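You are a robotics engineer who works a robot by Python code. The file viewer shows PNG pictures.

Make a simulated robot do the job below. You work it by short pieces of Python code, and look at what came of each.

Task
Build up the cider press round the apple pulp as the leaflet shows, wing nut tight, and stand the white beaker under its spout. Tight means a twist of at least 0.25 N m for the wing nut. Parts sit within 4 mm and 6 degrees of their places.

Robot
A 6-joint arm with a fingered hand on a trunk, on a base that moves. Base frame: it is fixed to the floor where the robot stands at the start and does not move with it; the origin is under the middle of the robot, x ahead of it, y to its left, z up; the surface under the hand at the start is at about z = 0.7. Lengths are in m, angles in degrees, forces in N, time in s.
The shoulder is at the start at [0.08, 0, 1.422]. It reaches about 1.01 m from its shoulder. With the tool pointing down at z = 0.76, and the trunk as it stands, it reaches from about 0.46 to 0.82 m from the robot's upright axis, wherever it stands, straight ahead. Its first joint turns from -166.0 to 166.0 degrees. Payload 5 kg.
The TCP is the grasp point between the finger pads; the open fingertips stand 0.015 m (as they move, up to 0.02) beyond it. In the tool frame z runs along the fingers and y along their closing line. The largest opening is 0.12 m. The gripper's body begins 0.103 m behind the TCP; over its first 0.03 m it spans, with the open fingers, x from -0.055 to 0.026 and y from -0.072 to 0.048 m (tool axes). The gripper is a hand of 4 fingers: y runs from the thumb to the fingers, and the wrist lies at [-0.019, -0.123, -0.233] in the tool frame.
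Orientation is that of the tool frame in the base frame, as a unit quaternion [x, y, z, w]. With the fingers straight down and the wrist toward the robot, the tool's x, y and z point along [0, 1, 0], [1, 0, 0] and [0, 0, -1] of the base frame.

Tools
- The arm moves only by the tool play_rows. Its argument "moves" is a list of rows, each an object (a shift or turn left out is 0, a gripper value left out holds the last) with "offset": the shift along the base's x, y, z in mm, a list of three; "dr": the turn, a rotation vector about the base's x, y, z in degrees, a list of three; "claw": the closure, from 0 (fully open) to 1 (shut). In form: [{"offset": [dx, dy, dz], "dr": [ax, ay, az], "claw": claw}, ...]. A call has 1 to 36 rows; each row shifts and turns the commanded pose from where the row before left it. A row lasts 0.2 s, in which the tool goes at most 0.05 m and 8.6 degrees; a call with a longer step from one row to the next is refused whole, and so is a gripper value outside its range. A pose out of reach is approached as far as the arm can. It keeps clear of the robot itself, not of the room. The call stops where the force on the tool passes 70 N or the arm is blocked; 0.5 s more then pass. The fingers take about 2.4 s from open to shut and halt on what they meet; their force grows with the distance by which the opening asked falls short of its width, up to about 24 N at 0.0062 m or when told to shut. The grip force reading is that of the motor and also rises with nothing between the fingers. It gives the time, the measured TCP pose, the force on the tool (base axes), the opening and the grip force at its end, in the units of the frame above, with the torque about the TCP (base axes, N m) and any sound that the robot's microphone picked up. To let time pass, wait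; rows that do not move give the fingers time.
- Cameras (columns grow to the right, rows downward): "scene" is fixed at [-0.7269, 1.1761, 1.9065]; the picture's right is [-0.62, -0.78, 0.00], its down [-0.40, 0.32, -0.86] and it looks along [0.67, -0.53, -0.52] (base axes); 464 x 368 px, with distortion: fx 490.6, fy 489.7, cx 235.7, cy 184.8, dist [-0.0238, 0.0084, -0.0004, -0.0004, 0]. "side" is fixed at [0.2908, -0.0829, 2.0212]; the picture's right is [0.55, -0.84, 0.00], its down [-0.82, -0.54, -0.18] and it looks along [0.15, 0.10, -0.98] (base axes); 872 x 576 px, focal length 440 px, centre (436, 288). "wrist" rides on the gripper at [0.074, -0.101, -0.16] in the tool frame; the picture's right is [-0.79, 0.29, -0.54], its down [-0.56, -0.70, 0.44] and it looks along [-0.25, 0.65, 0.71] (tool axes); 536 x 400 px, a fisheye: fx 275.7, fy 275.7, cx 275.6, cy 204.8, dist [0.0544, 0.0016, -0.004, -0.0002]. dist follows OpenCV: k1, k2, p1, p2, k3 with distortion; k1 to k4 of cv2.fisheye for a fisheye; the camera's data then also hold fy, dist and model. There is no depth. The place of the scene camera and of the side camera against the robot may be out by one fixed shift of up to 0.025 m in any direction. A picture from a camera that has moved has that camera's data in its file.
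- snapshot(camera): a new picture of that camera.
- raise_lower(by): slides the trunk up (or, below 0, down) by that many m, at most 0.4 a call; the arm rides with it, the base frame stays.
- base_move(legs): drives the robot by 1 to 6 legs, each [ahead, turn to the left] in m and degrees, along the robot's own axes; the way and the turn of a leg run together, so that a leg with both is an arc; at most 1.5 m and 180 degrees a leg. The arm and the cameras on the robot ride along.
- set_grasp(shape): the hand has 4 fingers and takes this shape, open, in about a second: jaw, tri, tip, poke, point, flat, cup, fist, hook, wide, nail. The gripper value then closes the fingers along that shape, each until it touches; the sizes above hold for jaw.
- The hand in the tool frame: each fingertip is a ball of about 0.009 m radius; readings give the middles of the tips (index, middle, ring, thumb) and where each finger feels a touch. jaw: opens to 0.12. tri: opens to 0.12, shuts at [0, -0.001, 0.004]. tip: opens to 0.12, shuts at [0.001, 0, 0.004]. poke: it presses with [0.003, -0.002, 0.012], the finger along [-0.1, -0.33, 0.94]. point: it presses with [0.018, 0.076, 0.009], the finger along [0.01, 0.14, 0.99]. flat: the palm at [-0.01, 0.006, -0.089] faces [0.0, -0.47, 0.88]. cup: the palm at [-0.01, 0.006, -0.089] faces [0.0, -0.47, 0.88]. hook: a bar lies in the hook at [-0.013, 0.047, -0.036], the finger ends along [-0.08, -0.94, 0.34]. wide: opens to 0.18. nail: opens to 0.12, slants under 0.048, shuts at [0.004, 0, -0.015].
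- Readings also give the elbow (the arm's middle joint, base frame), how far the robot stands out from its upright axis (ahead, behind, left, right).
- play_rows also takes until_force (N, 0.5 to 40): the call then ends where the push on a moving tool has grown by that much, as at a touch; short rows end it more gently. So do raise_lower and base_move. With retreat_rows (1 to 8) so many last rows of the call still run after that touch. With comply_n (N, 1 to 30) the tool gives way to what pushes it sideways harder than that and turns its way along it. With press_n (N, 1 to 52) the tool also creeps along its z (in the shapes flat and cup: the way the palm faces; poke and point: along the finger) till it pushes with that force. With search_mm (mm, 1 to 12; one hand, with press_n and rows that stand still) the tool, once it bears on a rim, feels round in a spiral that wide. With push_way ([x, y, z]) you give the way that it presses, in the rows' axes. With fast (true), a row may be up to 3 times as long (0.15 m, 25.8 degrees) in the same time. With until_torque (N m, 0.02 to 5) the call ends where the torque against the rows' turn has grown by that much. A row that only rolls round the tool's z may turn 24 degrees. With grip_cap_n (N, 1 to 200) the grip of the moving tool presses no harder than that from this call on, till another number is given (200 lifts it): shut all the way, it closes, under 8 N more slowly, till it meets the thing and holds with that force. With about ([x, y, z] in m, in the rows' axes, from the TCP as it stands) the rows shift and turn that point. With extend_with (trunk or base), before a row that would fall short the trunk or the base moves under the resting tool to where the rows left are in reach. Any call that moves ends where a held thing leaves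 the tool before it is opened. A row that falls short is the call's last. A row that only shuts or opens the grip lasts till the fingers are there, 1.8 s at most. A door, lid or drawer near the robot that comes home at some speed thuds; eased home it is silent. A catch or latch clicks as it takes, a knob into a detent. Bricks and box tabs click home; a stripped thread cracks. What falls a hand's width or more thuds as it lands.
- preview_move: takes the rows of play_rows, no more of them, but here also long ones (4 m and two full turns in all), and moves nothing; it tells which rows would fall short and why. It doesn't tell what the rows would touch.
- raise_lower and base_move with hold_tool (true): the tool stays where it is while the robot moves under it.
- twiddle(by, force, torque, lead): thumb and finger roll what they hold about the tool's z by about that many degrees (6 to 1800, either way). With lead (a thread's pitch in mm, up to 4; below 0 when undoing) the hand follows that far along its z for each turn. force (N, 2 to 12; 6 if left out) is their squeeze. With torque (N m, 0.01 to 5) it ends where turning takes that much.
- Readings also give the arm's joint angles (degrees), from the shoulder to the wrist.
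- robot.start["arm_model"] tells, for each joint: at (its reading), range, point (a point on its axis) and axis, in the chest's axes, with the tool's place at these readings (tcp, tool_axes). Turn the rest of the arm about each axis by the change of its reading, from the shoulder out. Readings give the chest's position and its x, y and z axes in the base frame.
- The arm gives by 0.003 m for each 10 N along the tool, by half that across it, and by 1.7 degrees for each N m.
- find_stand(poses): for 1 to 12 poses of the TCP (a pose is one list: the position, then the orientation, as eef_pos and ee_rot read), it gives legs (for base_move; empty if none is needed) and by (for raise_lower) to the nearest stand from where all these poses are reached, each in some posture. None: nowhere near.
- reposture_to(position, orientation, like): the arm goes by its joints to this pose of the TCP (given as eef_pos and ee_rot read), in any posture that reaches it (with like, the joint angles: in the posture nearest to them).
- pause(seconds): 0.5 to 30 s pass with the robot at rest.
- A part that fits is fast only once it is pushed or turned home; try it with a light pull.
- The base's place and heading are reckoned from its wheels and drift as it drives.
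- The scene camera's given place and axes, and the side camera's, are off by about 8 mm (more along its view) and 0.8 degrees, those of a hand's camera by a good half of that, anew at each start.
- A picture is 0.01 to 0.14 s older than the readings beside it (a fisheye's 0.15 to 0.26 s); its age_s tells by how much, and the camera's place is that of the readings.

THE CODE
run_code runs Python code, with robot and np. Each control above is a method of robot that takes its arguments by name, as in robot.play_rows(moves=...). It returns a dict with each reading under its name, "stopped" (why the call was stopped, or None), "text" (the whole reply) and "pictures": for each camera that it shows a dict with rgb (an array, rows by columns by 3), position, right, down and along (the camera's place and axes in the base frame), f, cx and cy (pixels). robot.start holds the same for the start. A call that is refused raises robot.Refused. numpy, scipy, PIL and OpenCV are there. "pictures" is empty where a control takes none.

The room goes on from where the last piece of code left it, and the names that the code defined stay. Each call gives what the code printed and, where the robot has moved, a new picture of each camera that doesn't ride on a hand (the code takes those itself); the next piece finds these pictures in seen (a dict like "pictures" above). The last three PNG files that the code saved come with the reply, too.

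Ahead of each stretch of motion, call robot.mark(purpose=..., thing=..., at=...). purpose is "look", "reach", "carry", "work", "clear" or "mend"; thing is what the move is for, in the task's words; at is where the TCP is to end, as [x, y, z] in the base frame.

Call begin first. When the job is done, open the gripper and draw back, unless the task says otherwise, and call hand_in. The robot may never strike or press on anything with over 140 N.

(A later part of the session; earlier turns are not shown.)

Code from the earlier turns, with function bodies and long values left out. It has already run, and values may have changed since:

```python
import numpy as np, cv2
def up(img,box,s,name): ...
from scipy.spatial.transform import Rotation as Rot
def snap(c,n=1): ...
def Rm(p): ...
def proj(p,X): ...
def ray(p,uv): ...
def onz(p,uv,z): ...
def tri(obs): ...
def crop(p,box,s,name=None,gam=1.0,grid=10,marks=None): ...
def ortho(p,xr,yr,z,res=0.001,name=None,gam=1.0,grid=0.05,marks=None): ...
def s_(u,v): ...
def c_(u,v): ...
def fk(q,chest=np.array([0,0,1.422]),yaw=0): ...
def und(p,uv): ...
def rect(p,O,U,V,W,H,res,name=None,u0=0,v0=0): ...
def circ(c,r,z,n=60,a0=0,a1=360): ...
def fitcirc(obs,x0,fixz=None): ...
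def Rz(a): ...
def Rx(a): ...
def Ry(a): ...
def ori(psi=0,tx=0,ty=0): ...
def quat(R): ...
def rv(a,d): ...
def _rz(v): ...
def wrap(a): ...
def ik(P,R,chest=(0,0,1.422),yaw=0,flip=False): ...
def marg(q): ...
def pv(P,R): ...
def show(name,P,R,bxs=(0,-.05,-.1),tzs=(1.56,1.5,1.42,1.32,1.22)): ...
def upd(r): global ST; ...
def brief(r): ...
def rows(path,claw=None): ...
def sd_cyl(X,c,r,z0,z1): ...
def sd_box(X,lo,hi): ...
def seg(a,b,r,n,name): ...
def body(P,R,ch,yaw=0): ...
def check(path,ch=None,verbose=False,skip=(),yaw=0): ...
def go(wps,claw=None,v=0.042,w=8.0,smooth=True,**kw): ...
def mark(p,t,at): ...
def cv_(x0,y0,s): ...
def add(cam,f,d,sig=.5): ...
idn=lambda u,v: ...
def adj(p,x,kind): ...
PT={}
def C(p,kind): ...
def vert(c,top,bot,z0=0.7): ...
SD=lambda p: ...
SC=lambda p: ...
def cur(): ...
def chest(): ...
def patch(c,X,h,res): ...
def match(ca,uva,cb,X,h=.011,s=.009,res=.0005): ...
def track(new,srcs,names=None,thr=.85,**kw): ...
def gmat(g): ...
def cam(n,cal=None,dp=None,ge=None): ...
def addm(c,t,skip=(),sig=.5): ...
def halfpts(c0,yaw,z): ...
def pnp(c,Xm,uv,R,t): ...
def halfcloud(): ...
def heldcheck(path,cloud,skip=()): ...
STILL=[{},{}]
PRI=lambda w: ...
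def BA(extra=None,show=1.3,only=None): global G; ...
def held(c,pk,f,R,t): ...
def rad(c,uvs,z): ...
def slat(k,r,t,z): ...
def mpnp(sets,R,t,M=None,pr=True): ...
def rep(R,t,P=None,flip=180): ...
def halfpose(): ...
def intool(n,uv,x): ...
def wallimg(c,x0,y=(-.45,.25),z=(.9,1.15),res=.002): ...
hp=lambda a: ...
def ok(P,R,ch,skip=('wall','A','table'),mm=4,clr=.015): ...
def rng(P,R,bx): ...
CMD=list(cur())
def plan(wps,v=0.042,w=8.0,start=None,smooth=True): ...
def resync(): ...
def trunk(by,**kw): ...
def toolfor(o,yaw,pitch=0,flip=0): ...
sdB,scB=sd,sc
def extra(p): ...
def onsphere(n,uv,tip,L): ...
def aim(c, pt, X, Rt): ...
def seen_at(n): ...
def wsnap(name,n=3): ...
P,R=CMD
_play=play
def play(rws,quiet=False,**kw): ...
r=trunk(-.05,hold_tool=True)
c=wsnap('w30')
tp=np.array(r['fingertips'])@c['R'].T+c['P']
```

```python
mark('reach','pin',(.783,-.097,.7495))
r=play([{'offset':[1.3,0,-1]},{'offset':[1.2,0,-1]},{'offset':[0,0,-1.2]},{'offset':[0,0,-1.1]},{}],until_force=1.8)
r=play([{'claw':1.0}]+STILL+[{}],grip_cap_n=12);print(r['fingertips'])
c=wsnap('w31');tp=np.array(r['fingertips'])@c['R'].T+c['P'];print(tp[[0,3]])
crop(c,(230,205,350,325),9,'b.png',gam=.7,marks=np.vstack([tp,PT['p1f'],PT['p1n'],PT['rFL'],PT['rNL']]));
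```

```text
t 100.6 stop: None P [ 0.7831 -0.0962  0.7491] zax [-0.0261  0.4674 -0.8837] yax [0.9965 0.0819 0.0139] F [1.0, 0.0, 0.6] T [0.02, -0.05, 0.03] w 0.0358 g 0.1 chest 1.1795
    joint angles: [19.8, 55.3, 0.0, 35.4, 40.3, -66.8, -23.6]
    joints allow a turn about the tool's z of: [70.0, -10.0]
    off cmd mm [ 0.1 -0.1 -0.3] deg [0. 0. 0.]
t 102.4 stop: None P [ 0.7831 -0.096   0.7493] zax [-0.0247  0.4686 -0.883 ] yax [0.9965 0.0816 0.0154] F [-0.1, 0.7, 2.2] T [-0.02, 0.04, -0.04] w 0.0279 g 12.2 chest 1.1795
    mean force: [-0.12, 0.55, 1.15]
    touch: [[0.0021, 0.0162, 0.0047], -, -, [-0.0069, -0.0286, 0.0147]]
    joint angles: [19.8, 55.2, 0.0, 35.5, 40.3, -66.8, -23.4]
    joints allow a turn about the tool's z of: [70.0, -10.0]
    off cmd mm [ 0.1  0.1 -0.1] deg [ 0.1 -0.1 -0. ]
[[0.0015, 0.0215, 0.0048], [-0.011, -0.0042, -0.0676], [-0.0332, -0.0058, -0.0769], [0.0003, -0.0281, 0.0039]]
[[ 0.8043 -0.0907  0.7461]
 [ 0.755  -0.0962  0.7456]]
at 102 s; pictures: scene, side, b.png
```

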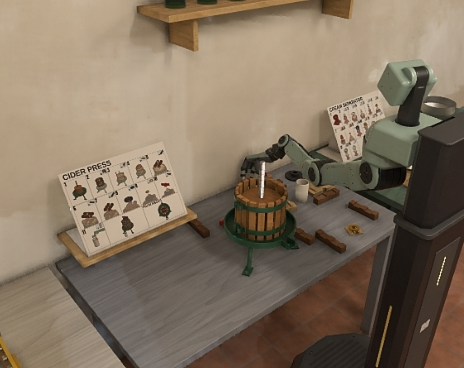

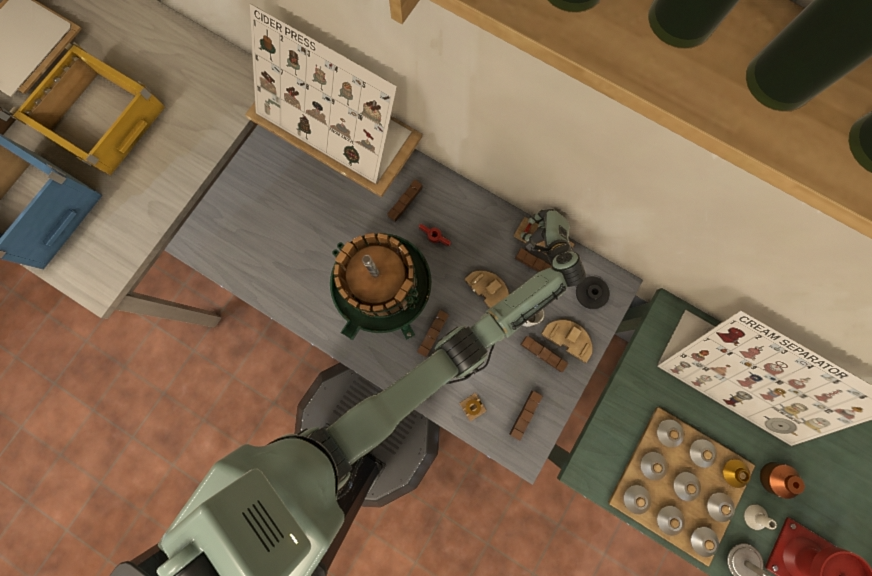

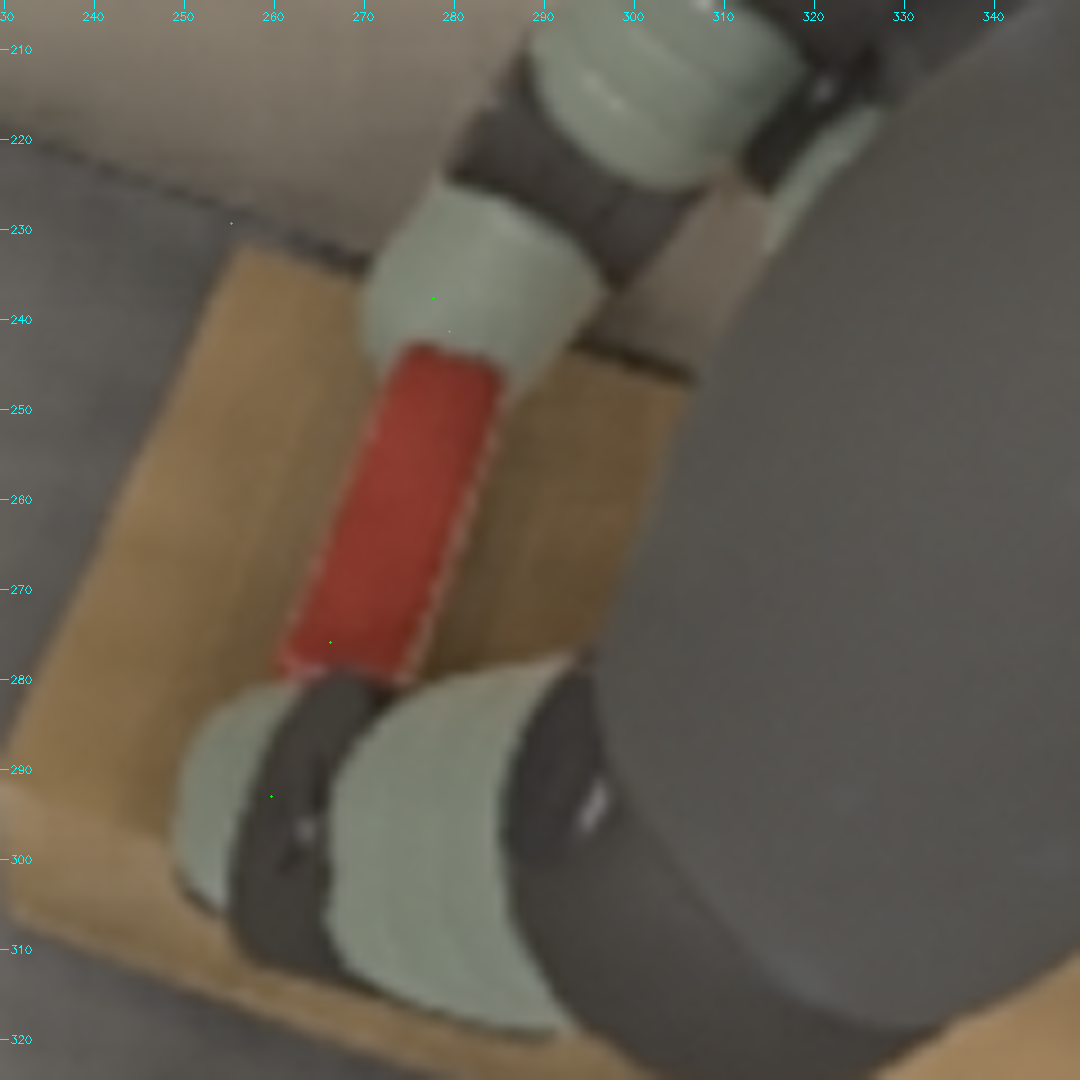

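```python
r=play([{'claw':.70},{'offset':[.3,0,1.3],'claw':.70},{},{'claw':1.0}]+STILL+[{}],grip_cap_n=12);print(r['fingertips'])
c=wsnap('w32');tp=np.array(r['fingertips'])@c['R'].T+c['P'];print(tp[[0,3]])
crop(c,(230,205,350,325),9,'b.png',gam=.7,marks=np.vstack([tp,PT['p1f'],PT['p1n'],PT['rFL'],PT['rNL']]));
```

```text
t 105.5 stop: None P [ 0.7833 -0.0973  0.7512] zax [-0.0247  0.4686 -0.883 ] yax [0.9965 0.0816 0.0154] F [0.6, 1.1, -0.1] T [0.06, -0.03, -0.06] w 0.0296 g 12.0 chest 1.1795
    mean force: [-0.29, 0.23, 0.24]
    touch: [[0.0024, 0.0146, 0.005], -, -, [-0.007, -0.0291, 0.0138]]
    joint angles: [19.8, 55.3, 0.0, 35.4, 40.3, -66.8, -23.4]
    joints allow a turn about the tool's z of: [70.0, -10.0]
    off cmd mm [-0.  -1.2  0.5] deg [ 0.1 -0.1 -0. ]
[[0.0025, 0.0212, 0.0047], [-0.011, -0.0042, -0.0676], [-0.0334, -0.006, -0.0759], [0.0003, -0.0281, 0.0039]]
[[ 0.8041 -0.0912  0.7485]
 [ 0.7552 -0.0975  0.7475]]
at 106 s; pictures: scene, side, b.png
```

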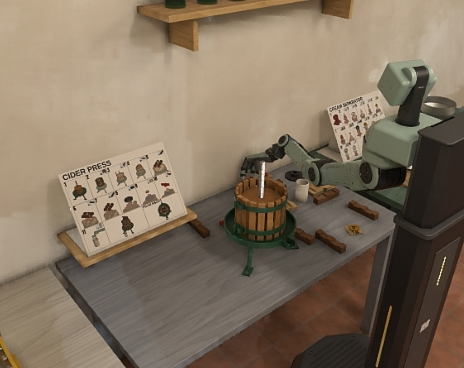

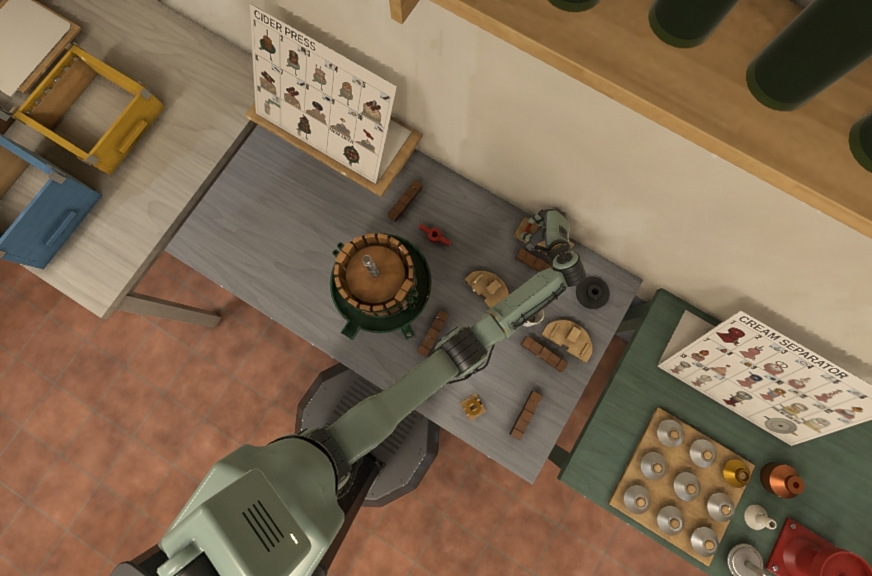

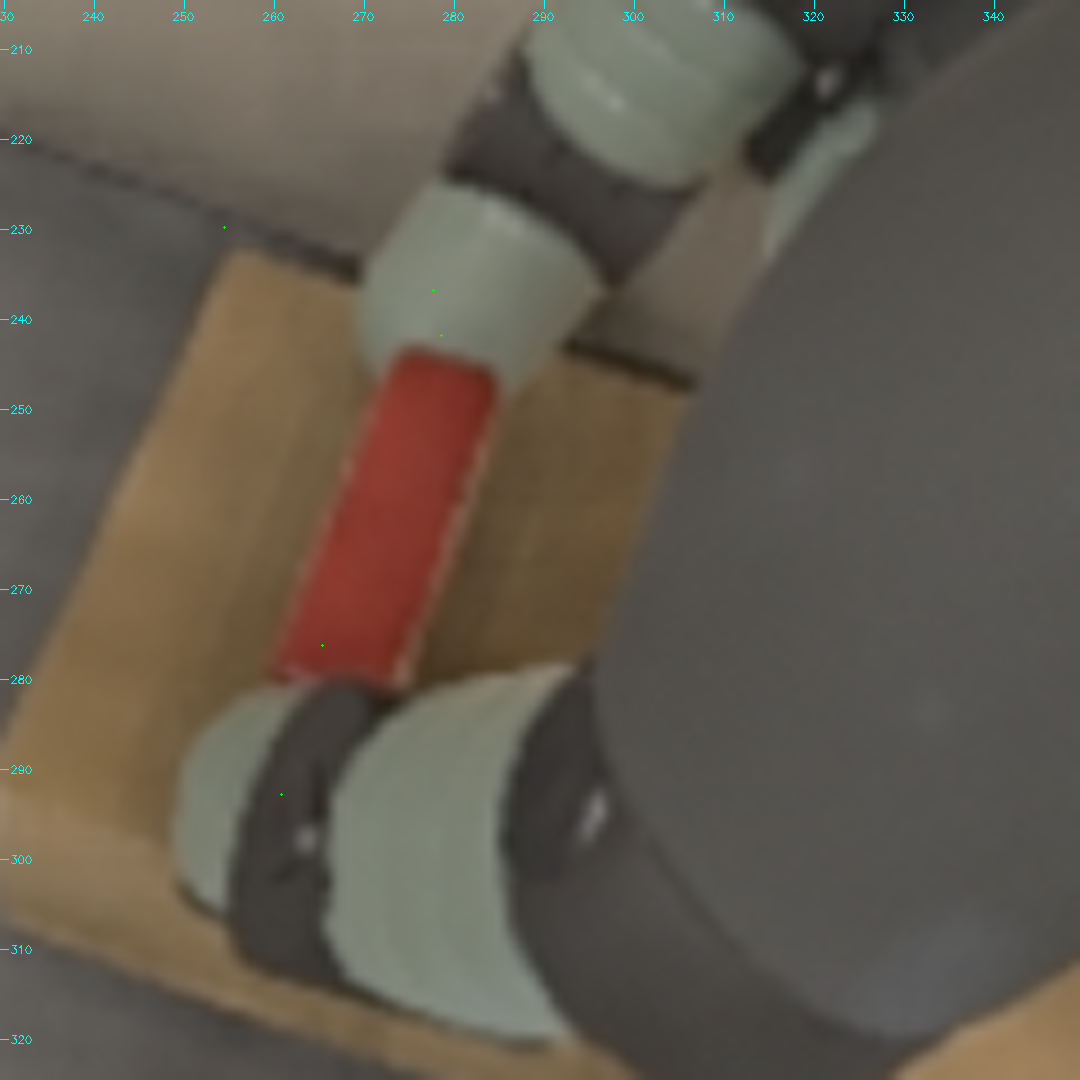

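```python
r=play([{'claw':.69},{'offset':[.8,0,1.3],'dr':[0,1.6,0],'claw':.69},{},{},{'claw':1.0}]+STILL+[{}],grip_cap_n=12);print(r['fingertips'])
c=wsnap('w33');tp=np.array(r['fingertips'])@c['R'].T+c['P'];print(tp[[0,3]])
crop(c,(230,205,350,325),9,'b.png',gam=.7,marks=np.vstack([tp,PT['p1f'],PT['p1n'],PT['rFL'],PT['rNL']]));
```

```text
t 108.4 stop: None P [ 0.7824 -0.0959  0.7514] zax [-0.0476  0.465  -0.884 ] yax [ 0.9967  0.0808 -0.0111] F [0.2, -0.1, 0.3] T [0.02, -0.02, 0.05] w 0.0299 g 11.8 chest 1.1795
    mean force: [0.14, 0.09, 0.1]
    touch: [[0.0013, 0.0174, 0.0042], -, -, [0.0, -0.0173, 0.0029]]
    joint angles: [19.6, 56.7, 0.0, 33.3, 39.4, -67.2, -22.9]
    joints allow a turn about the tool's z of: [70.0, 0.0]
    off cmd mm [-1.7  0.2 -0.6] deg [-0.2 -0.2 -0.1]
[[0.0008, 0.0241, 0.0046], [-0.0125, -0.004, -0.0663], [-0.0325, -0.0071, -0.0742], [-0.0001, -0.0231, 0.0026]]
[[ 0.8062 -0.0911  0.7474]
 [ 0.7593 -0.0967  0.7493]]
at 108 s; pictures: scene, side, b.png
```

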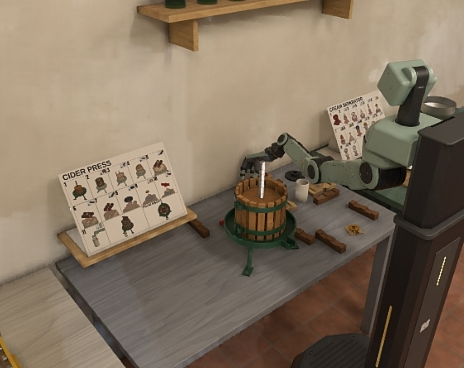

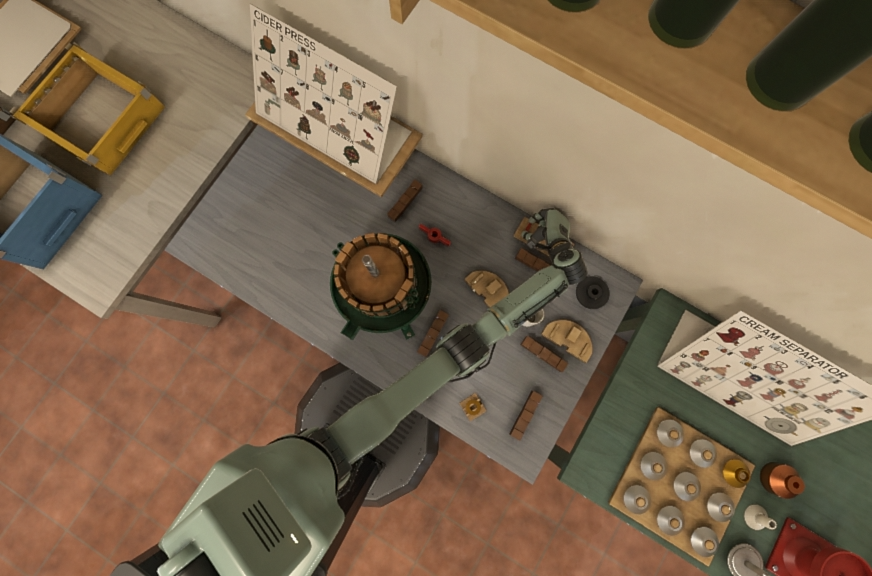

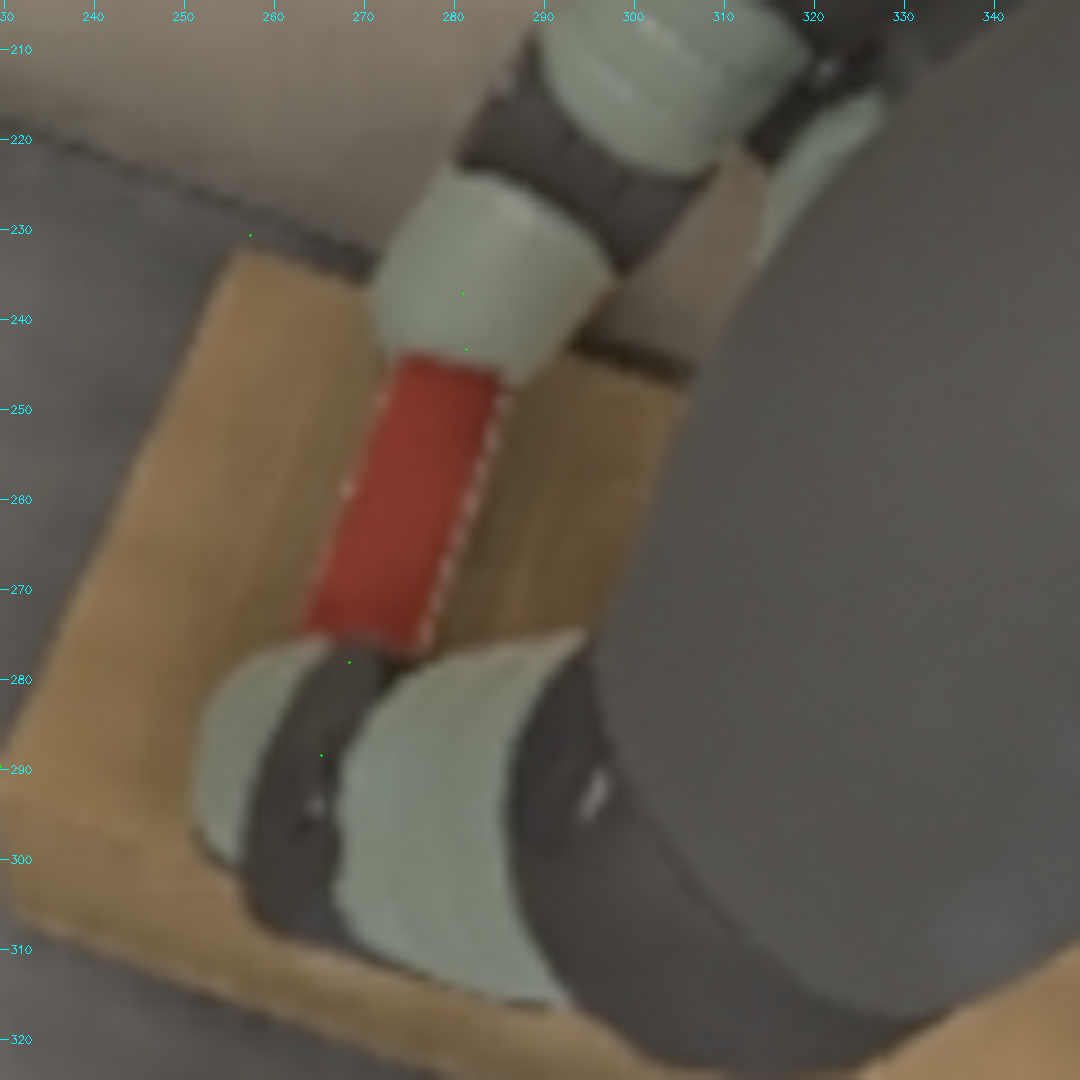

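```python
r=play([{'claw':.725},{'offset':[0,0,-.9]},{'offset':[0,0,-.9]},{}],until_force=1.8)
r=play([{'claw':1.0}]+STILL,grip_cap_n=14);print(r['fingertips'])
cg=wsnap('w34');crop(cg,(230,205,350,325),6,'a.png',gam=.7)
if abs(r['grip_width']-.030)<.002 and r['touch'][0][2]<.009 and r['touch'][3][2]<.009:
    mark('carry','pin',(.397,.052,.882))
    P,R=CMD
    r=play(rows(plan([(P+[0,0,.012],R,.004),(P+[-.001,0,.048],R,.009)]),1.0)+STILL,until_force=4);print(r['fingertips'])
c=wsnap('w35');sd=snap('side',3);sc=snap('scene',4)
crop(c,(200,205,350,355),7,'b.png',gam=.7);
crop(SC(sc),(225,140,285,195),14,'c.png',gam=.7);
```

```text
t 109.4 stop: None P [ 0.7834 -0.0978  0.7504] zax [-0.0476  0.465  -0.884 ] yax [ 0.9967  0.0808 -0.0111] F [-1.0, 0.3, 0.2] T [-0.01, -0.02, 0.01] w 0.0324 g 0.1 chest 1.1795
    touch: [[0.0017, 0.0171, 0.0051], -, -, [0.0003, -0.0169, 0.0029]]
    joint angles: [19.7, 57.2, 0.0, 32.2, 39.6, -66.8, -23.4]
    joints allow a turn about the tool's z of: [70.0, 0.0]
    off cmd mm [-0.7 -1.7  0.2] deg [-0.2 -0.2 -0.1]
t 110.5 stop: None P [ 0.7833 -0.0977  0.7499] zax [-0.0476  0.465  -0.884 ] yax [ 0.9967  0.0808 -0.0111] F [-0.5, 0.9, -0.1] T [-0.02, 0.03, -0.01] w 0.0318 g 13.8 chest 1.1795
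    mean force: [-1.17, 0.3, -0.18]
    touch: [[0.0014, 0.0167, 0.0037], -, -, [0.0003, -0.0169, 0.0035]]
    joint angles: [19.7, 57.1, 0.0, 32.3, 39.6, -66.8, -23.4]
    joints allow a turn about the tool's z of: [70.0, 0.0]
    off cmd mm [-0.8 -1.6 -0.3] deg [-0.2 -0.2 -0.1]
[[0.0007, 0.0242, 0.0041], [-0.0103, -0.0036, -0.0679], [-0.0333, -0.006, -0.0754], [0.0006, -0.0236, 0.0032]]
t 113.5 stop: None P [ 0.783  -0.0961  0.7972] zax [-0.0476  0.465  -0.884 ] yax [ 0.9967  0.0808 -0.0111] F [-0.4, -0.3, -0.3] T [0.01, -0.01, -0.03] w 0.0319 g 14.2 chest 1.1795
    mean force: [-0.12, 0.1, -0.52]
    touch: [[0.0004, 0.0178, 0.0049], -, -, [-0.0002, -0.0158, 0.0035]]
    joint angles: [19.7, 56.2, 0.0, 42.2, 37.6, -73.8, -17.4]
    joints allow a turn about the tool's z of: [70.0, -10.0]
    off cmd mm [-0.1 -0.  -1. ] deg [-0.2 -0.2 -0.1]
[[0.0007, 0.0242, 0.0041], [-0.0117, -0.0035, -0.0691], [-0.0332, -0.0063, -0.0773], [0.0006, -0.0236, 0.0032]]
at 114 s; pictures: scene, side, a.png, b.png, c.png
```

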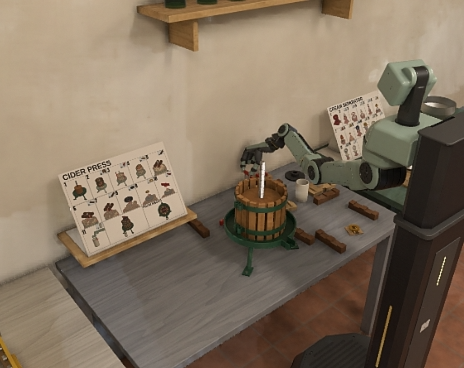

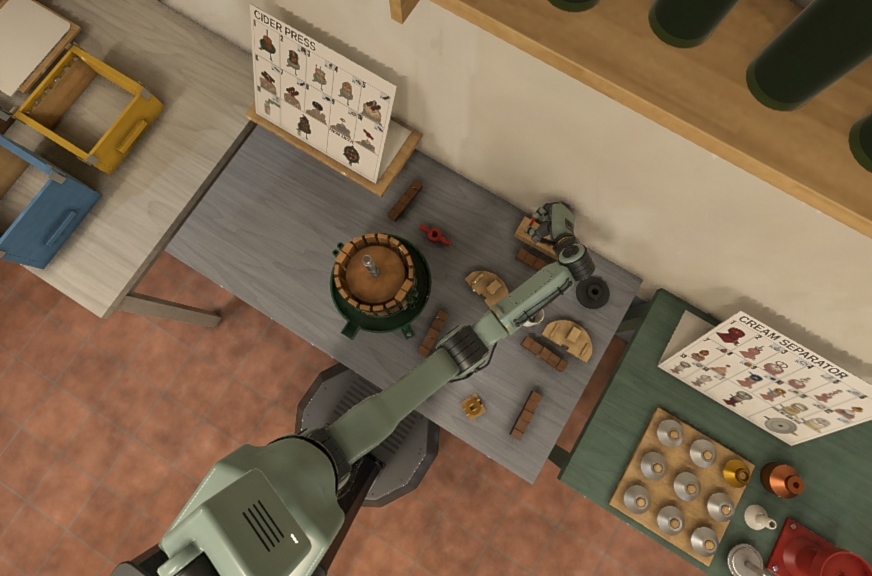

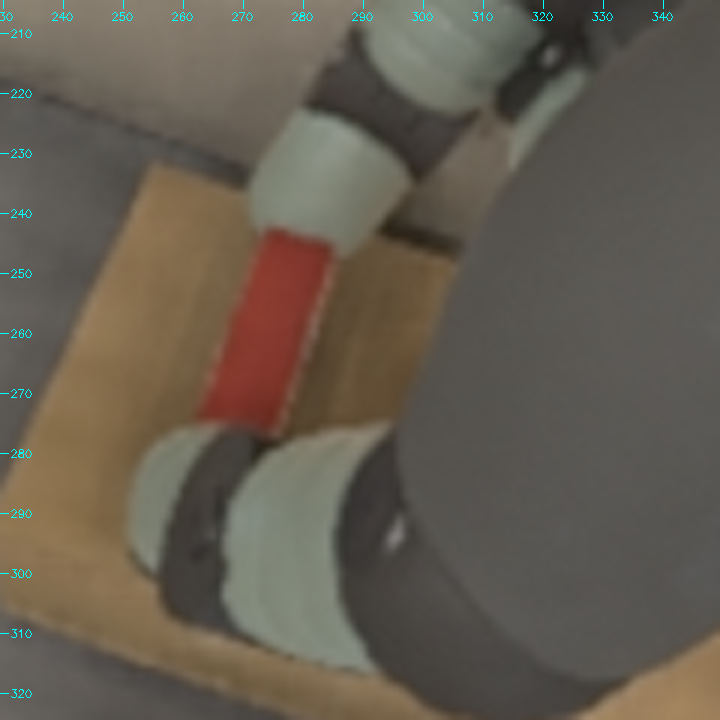

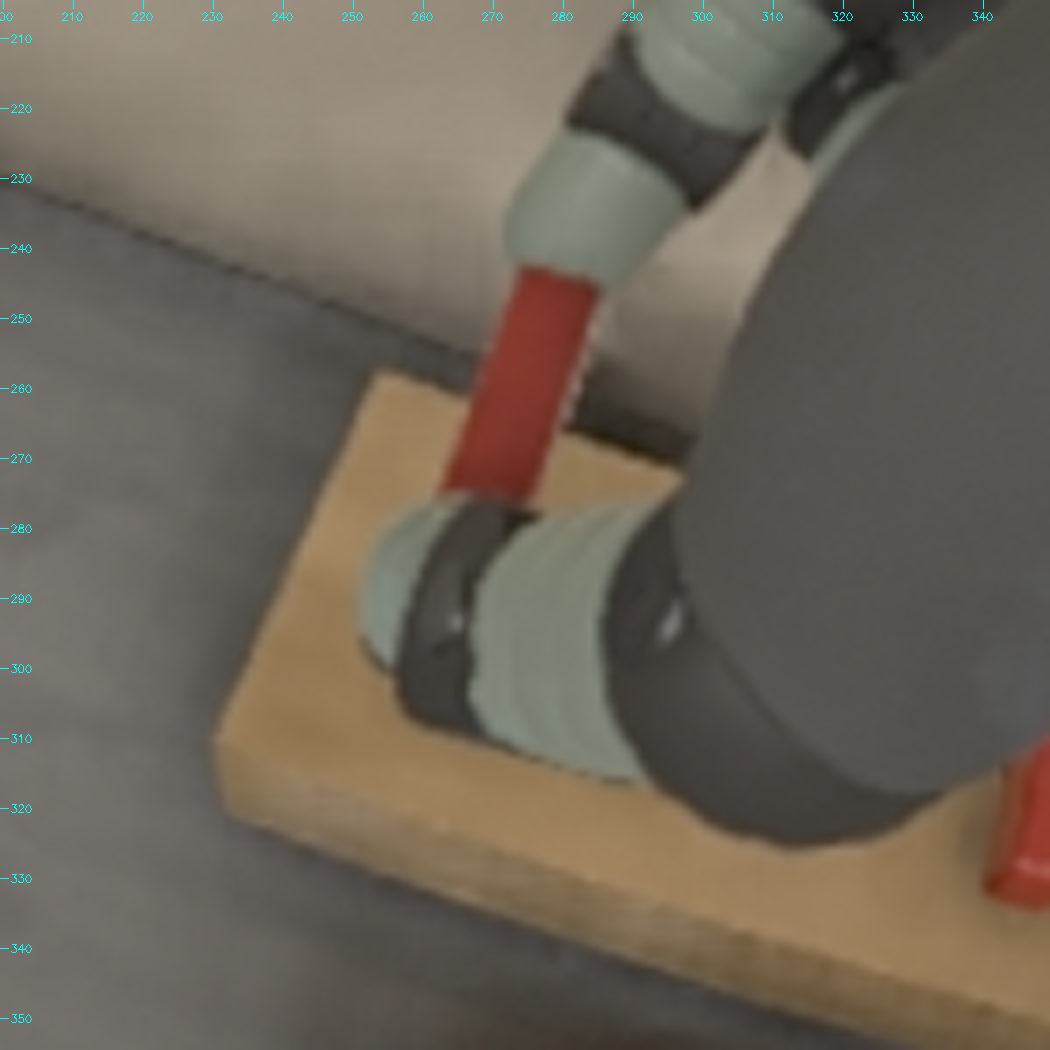

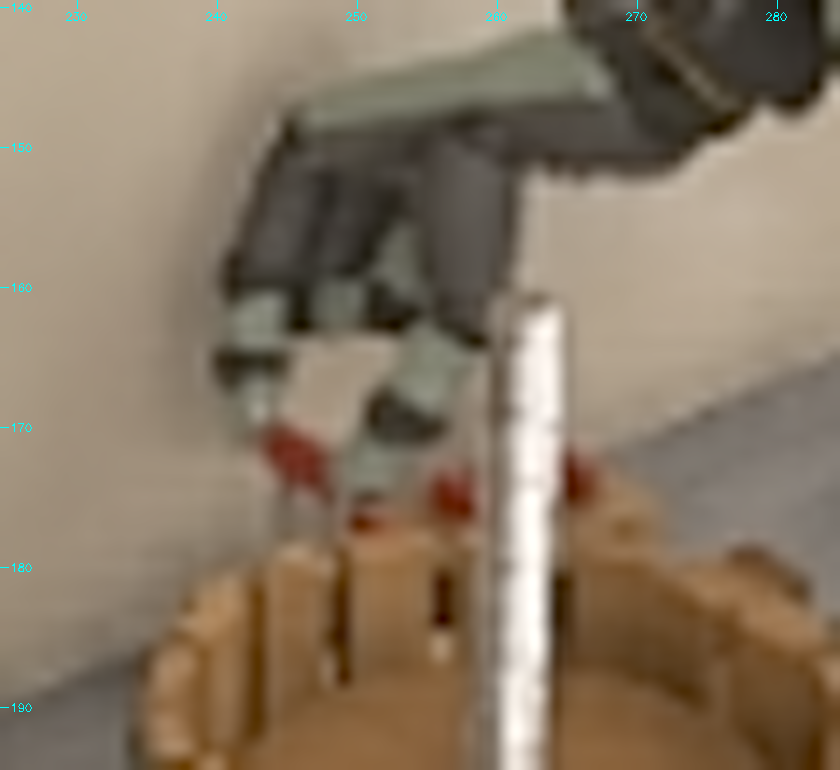

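```python
def pinframe(c,Rgrasp,far,near,tz=0.0022):
    # head top centre line from two pixels on it; the legs pointed straight down at the grasp
    dn=Rgrasp.T@np.array([0,0,-1.]); o=c['R'].T@(c['position']-c['P']); X=[]
    p0=np.array([0.0012,0,tz])
    for uv in(far,near):
        d=c['R'].T@ray(c,uv)[0]; X.append(o+d*((p0-o)@dn)/(d@dn))
    ex=(X[0]-X[1])/np.linalg.norm(X[0]-X[1]); ez=-dn; Rr=np.stack([ex,np.cross(ez,ex),ez],1)
    print('far end',X[0],'near pt',X[1]); return Rr,X[0]-ex*.0168
fp=cv_(200,205,7)
Rrel,trel=pinframe(c,cg['R'],fp(561,273),fp(487,497))
print(trel,Rot.from_matrix(c['R']@Rrel).as_euler('ZYX',degrees=True))
g=cv_(320,215,9);S=SD(sdB)
EY={'RU':onz(S,[g(810,760),g(845,693)],.9654),'RL':onz(S,[g(829,815),g(862,750)],.866),'LU':onz(S,[g(139,338),g(183,273)],.9654)}
for k,v in EY.items(): print(k,v.mean(0),np.linalg.norm(v[0]-v[1]),np.degrees(np.arctan2(*(v[1]-v[0])[1::-1])))
r=trunk(.135)
a=toolfor((.47,-.005,.925),1.3);b=toolfor((.3975,.030,.915),1.3)
p=plan([a,b+(.025,)]);check(p)
r=play(rows(p,1.0)+STILL);print(r['fingertips'])
c=wsnap('w36');sc=snap('scene',3);sd=snap('side',3)
crop(c,(0,0,536,400),2.4,'a.png',gam=.7,grid=20,marks=np.vstack([EY['RU'],EY['RL'],PT['sp']]));
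crop(c,(200,205,320,325),9,'b.png',gam=.6,marks=np.vstack([EY['RU'],EY['RL']]));
```

```text
far end [0.0018 0.0156 0.0023] near pt [ 0.0012 -0.0135  0.0024]
[ 0.0014 -0.0012  0.0023] [ 5.6301 -0.0315  0.0555]
RU [0.3976 0.0522 0.9654] 0.020268278152350303 6.661222516990851
RL [0.3973 0.0516 0.866 ] 0.021325293585984766 7.230897221299169
LU [0.3935 0.2676 0.9654] 0.021388909482443534 1.8749837578904318
t 115.7 stop: None P [ 0.7829 -0.0985  0.9338] zax [-0.049   0.4662 -0.8833] yax [ 0.9966  0.0812 -0.0124] F [-0.3, 0.4, -0.4] T [0.02, 0.01, -0.02] w 0.0313 g 13.4 chest 1.3122
    touch: [[0.001, 0.0177, 0.0044], -, -, [0.0008, -0.0159, 0.0035]]
    joint angles: [19.7, 56.3, 0.0, 42.4, 37.6, -74.1, -17.3]
    off cmd mm [-0.2 -2.4  0.6]
rows 13 joint margin (np.float64(9.2), 13, array([  21.,   -3.,    0.,  138.,   35., -102.,    6.])) elbow (np.float64(0.094), np.float64(-0.005), 13) {'wall': (-0.006, 'pip', 0), 'basket': (0.041, 'pip', 13)}
t 118.8 stop: None P [0.3987 0.0276 0.9188] zax [-0.009   0.4679 -0.8838] yax [ 1.      0.0031 -0.0086] F [0.0, 0.5, -0.5] T [0.01, 0.03, 0.02] w 0.0313 g 13.4 chest 1.3122
    mean force: [-0.26, -0.01, -0.36]
    touch: [[0.0014, 0.018, 0.0042], -, -, [-0.001, -0.016, 0.0035]]
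    joint angles: [21.2, -3.0, 0.0, 138.0, 35.2, -102.0, 6.2]
    joints allow a turn about the tool's z of: [30.0, -60.0]
    off cmd mm [ 0.1 -0.1  2.4] deg [-0.  -0.2 -0.2]
[[0.0007, 0.0242, 0.0041], [-0.011, -0.002, -0.0695], [-0.0339, -0.005, -0.0782], [0.0006, -0.0236, 0.0032]]
at 119 s; pictures: scene, side, a.png, b.png
```

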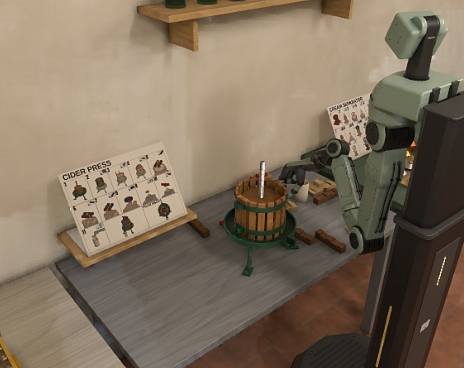

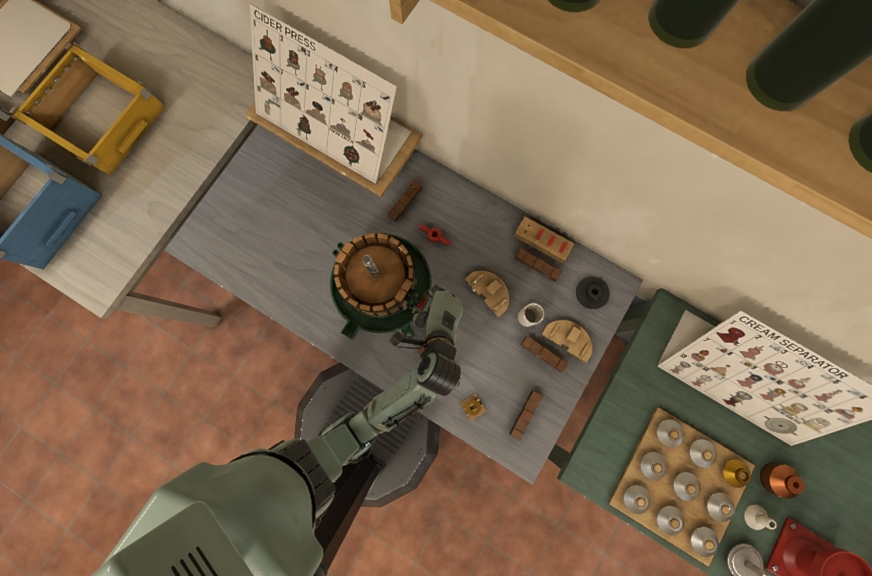

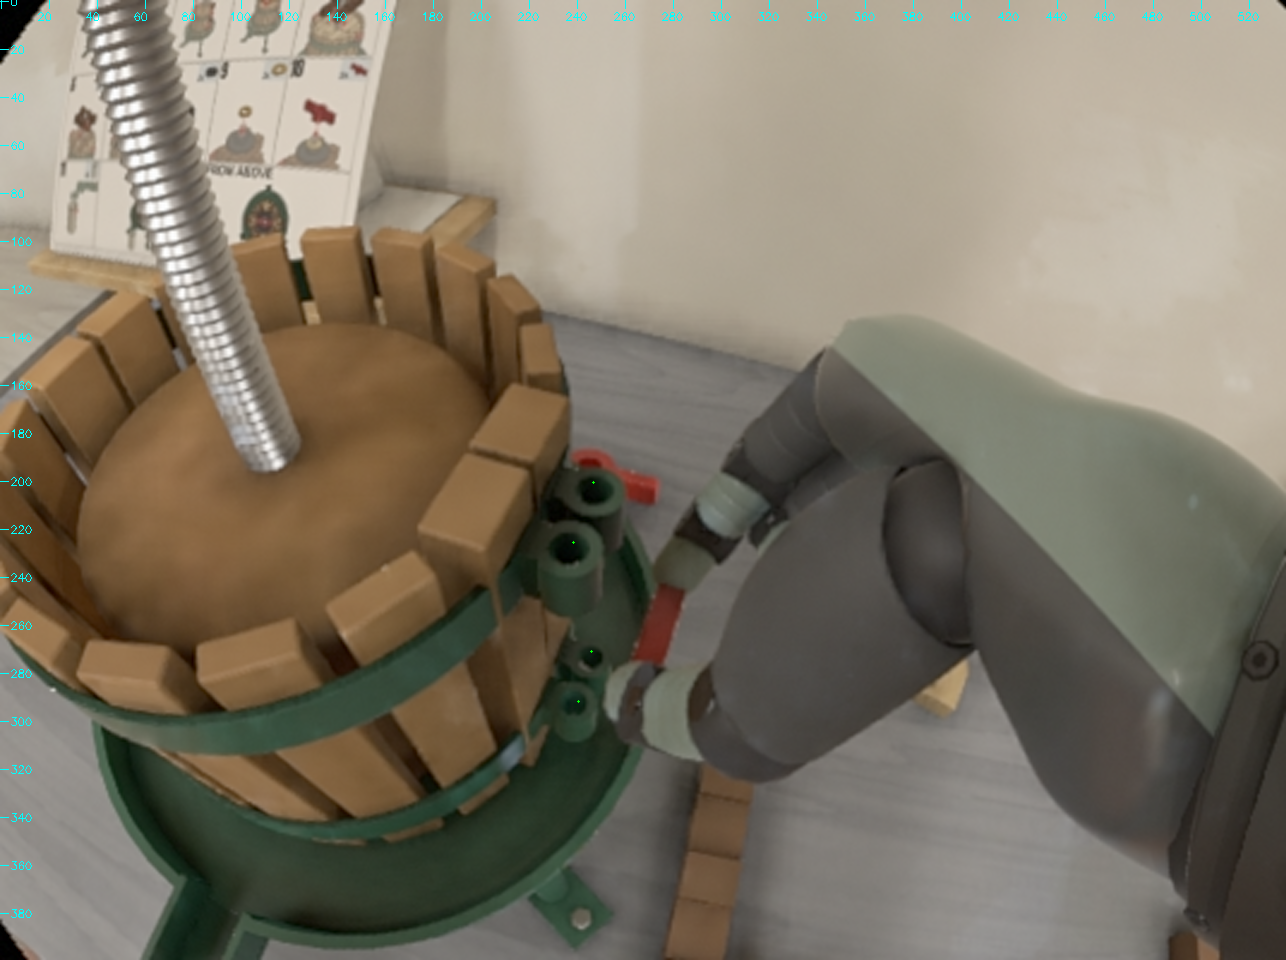

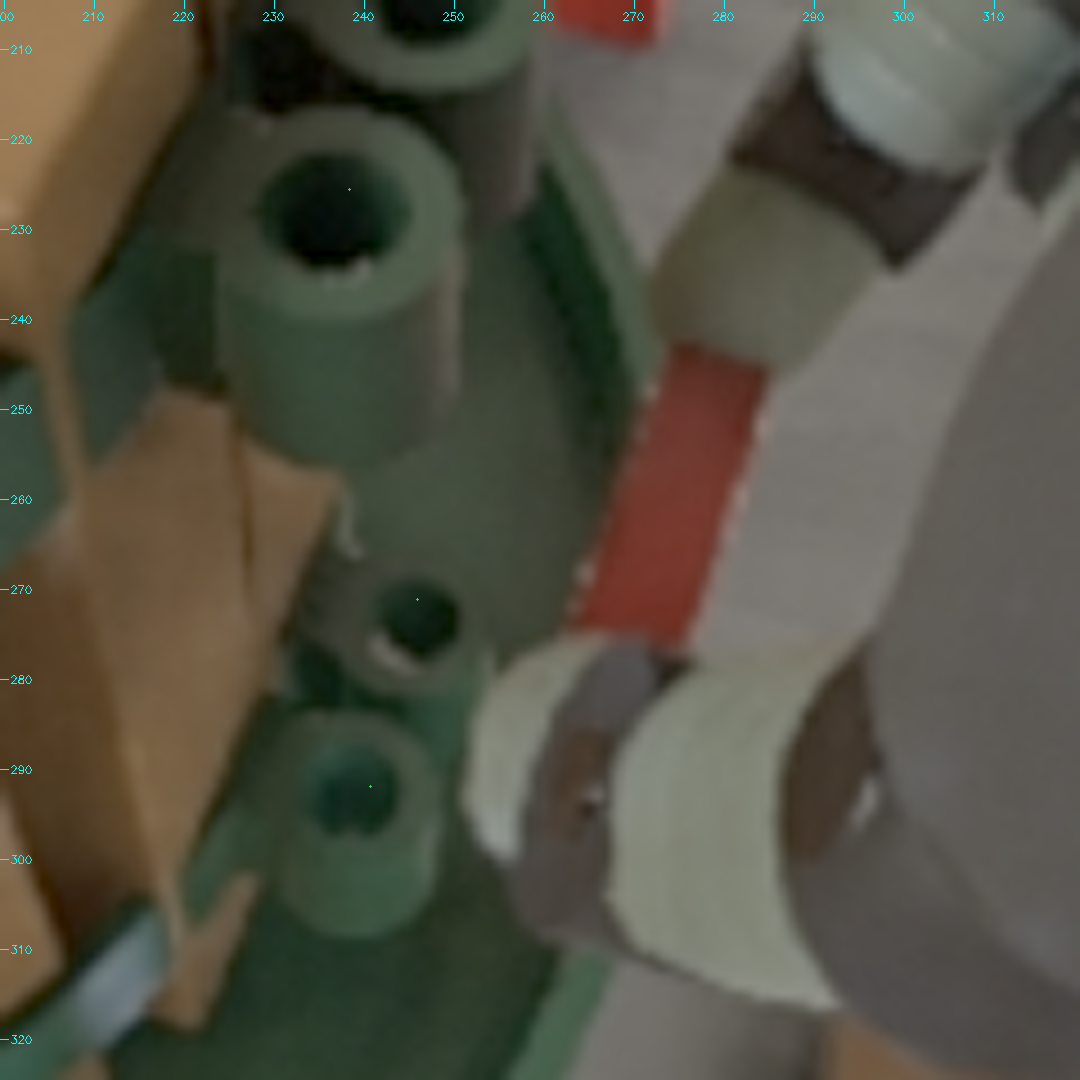

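```python
fe=cv_(200,205,9);f=cv_(0,0,2.4)
lo=[fe(350,794),fe(415,622)];up_=[fe(335,213),f(595,488)]
for dz in(-.002,0,.002):
    L=onz(c,lo,.866+dz);U=onz(c,up_,.9654+dz);print(dz,L,U,np.linalg.norm(L[1]-L[0]),np.degrees(np.arctan2(*(L[1]-L[0])[1::-1])),np.degrees(np.arctan2(*(U[1]-U[0])[1::-1])))
print('spb',onz(c,f(273,447),.951),'fR',onz(c,f(582,918),.709),PT['spb'],PT['fR'])
Rr,tr=pinframe(c,cg['R'],fe(719,353),fe(627,641));print(tr-trel,'pin now',c['P']+c['R']@trel,Rot.from_matrix(c['R']@Rrel).as_euler('ZYX',degrees=True))
ortho(SD(sd),(.74,.83),(-.25,-.06),.7345,.00015,'a.png',grid=.01)
crop(SD(sd),(395,280,445,325),20,'b.png',gam=.6);
```

```text
-0.002 [[0.386  0.0521 0.864 ]
 [0.4063 0.0526 0.864 ]] [[0.3867 0.0518 0.9634]
 [0.4077 0.0528 0.9634]] 0.02024595942510996 1.4411638275307188 2.804565898734634
0 [[0.3853 0.0518 0.866 ]
 [0.4053 0.0523 0.866 ]] [[0.3854 0.0512 0.9654]
 [0.406  0.0522 0.9654]] 0.02007289988255817 1.4411638275307173 2.804565898734626
0.002 [[0.3845 0.0515 0.868 ]
 [0.4044 0.052  0.868 ]] [[0.3841 0.0507 0.9674]
 [0.4044 0.0517 0.9674]] 0.019899840340006324 1.4411638275306997 2.804565898734637
spb [[0.3956 0.1597 0.951 ]] fR [[0.3244 0.0286 0.709 ]] [0.3952 0.1593 0.9511] [0.3243 0.0282 0.7088]
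far end [-0.      0.016   0.0014] near pt [-0.0008 -0.0128  0.0013]
[-0.0019  0.0004 -0.001 ] pin now [0.3976 0.0299 0.9174] [ 1.0484 -0.0393 -0.0095]
at 119 s; pictures: a.png, b.png
```

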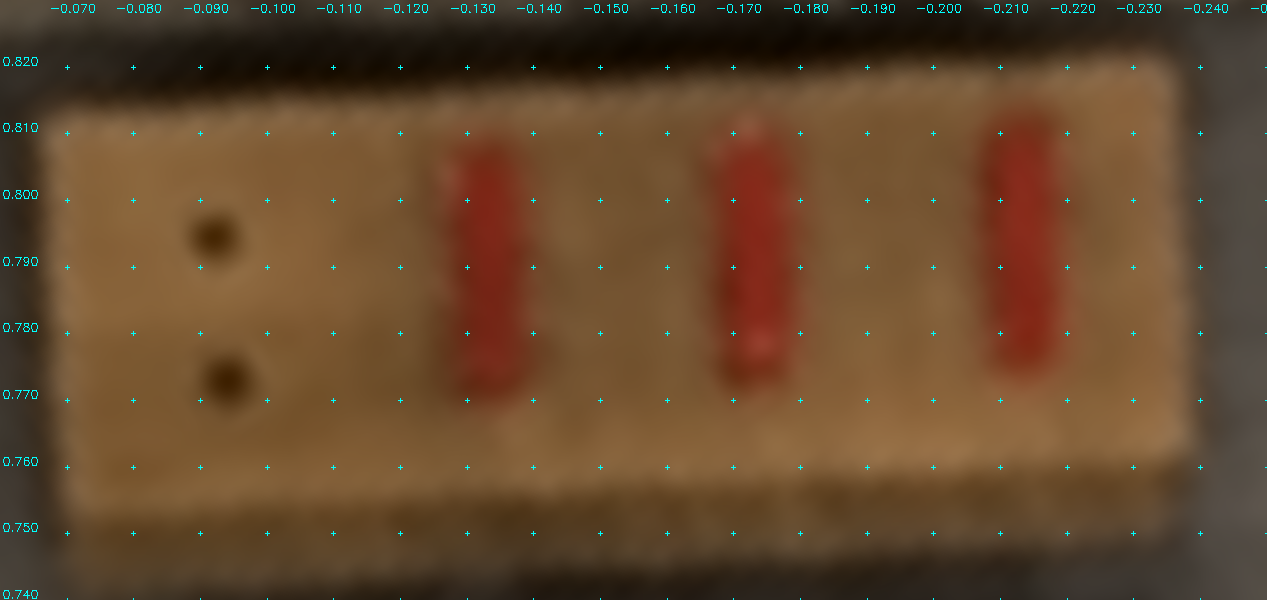

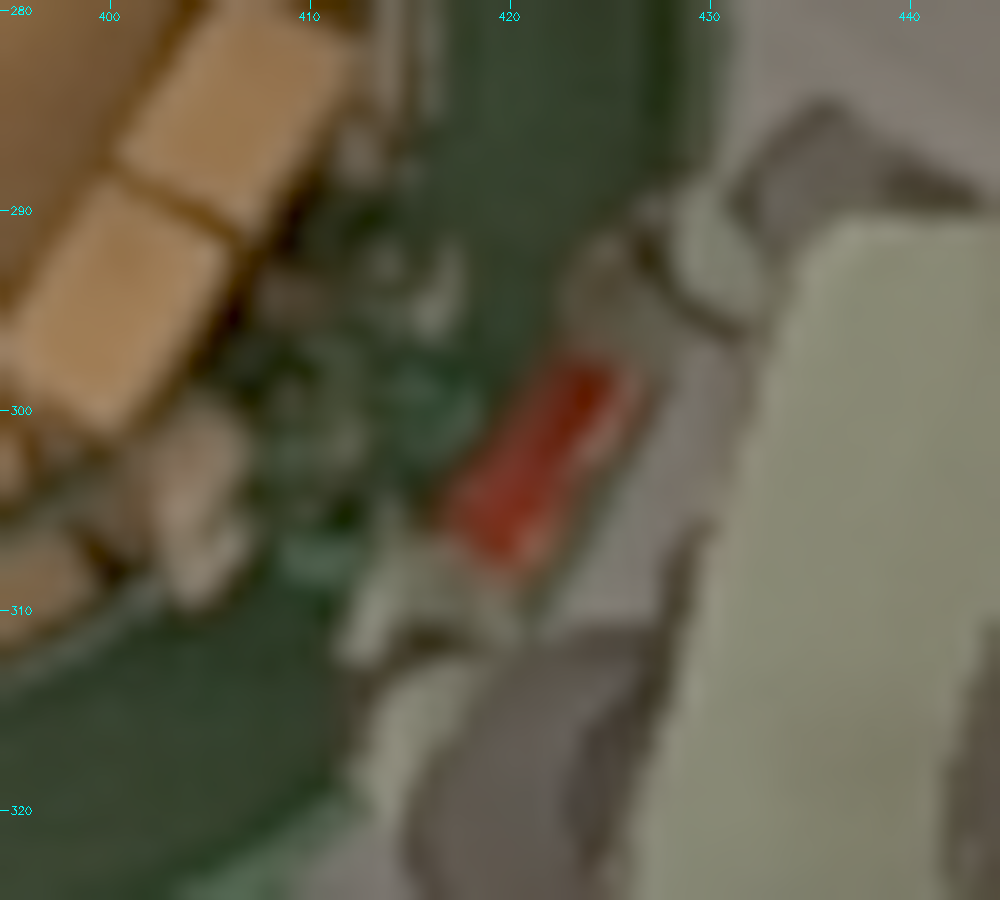

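```python
import inspect
print(CMD, cur(), Rrel, trel)
```

```text
[array([0.3987, 0.0276, 0.9164]), array([[-0.0006,  0.9999, -0.0131],
       [ 0.8835,  0.0067,  0.4685],
       [ 0.4685, -0.0113, -0.8834]])] (array([0.3987, 0.0276, 0.9188]), array([[ 0.0013,  1.    , -0.009 ],
       [ 0.8838,  0.0031,  0.4679],
       [ 0.4679, -0.0086, -0.8838]])) [[ 0.0194  0.8832  0.4685]
 [ 0.9998 -0.016  -0.0113]
 [-0.0024  0.4686 -0.8834]] [ 0.0014 -0.0012  0.0023]
at 119 s; pictures: none, as the robot has not moved
```

```python
c=wsnap('w37')
print(c['P'],c['cmd'][0])
o=c['P']+c['R']@trel; Rp=c['R']@Rrel
print(o, Rot.from_matrix(Rp).as_euler('xyz',degrees=True))
E=np.array([[0.3855,0.0519,0.866],[0.4055,0.0524,0.866],[0.3855,0.0513,0.9654],[0.406,0.0523,0.9654]])
def pinpts(o,Rp): return np.array([o+Rp@np.array(v) for v in [(-.0168,0,0),(.0168,0,0),(-.0105,0,-.036),(.0105,0,-.036),(-.0105,0,-.012),(.0105,0,-.012)]])
M=np.vstack([E,pinpts(o,Rp)])
print(proj(c,M))
crop(c,(0,0,536,400),2,'a.png',gam=.7,grid=50,marks=M)
crop(c,(200,130,360,280),6,'b.png',gam=.7,marks=M);
```

```text
[0.3987 0.0276 0.9188] [0.3987 0.0276 0.9164]
[0.3976 0.0299 0.9174] [-0.0095 -0.0393  1.0484]
[[238.3789 292.467 ]
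 [245.5792 273.435 ]
 [236.6311 228.0322]
 [247.2802 202.8486]
 [264.0811 280.9749]
 [276.7949 243.3745]
 [263.6912 292.2803]
 [270.7589 271.051 ]
 [265.5567 280.3618]
 [273.1915 257.6403]]
at 119 s; pictures: a.png, b.png
```

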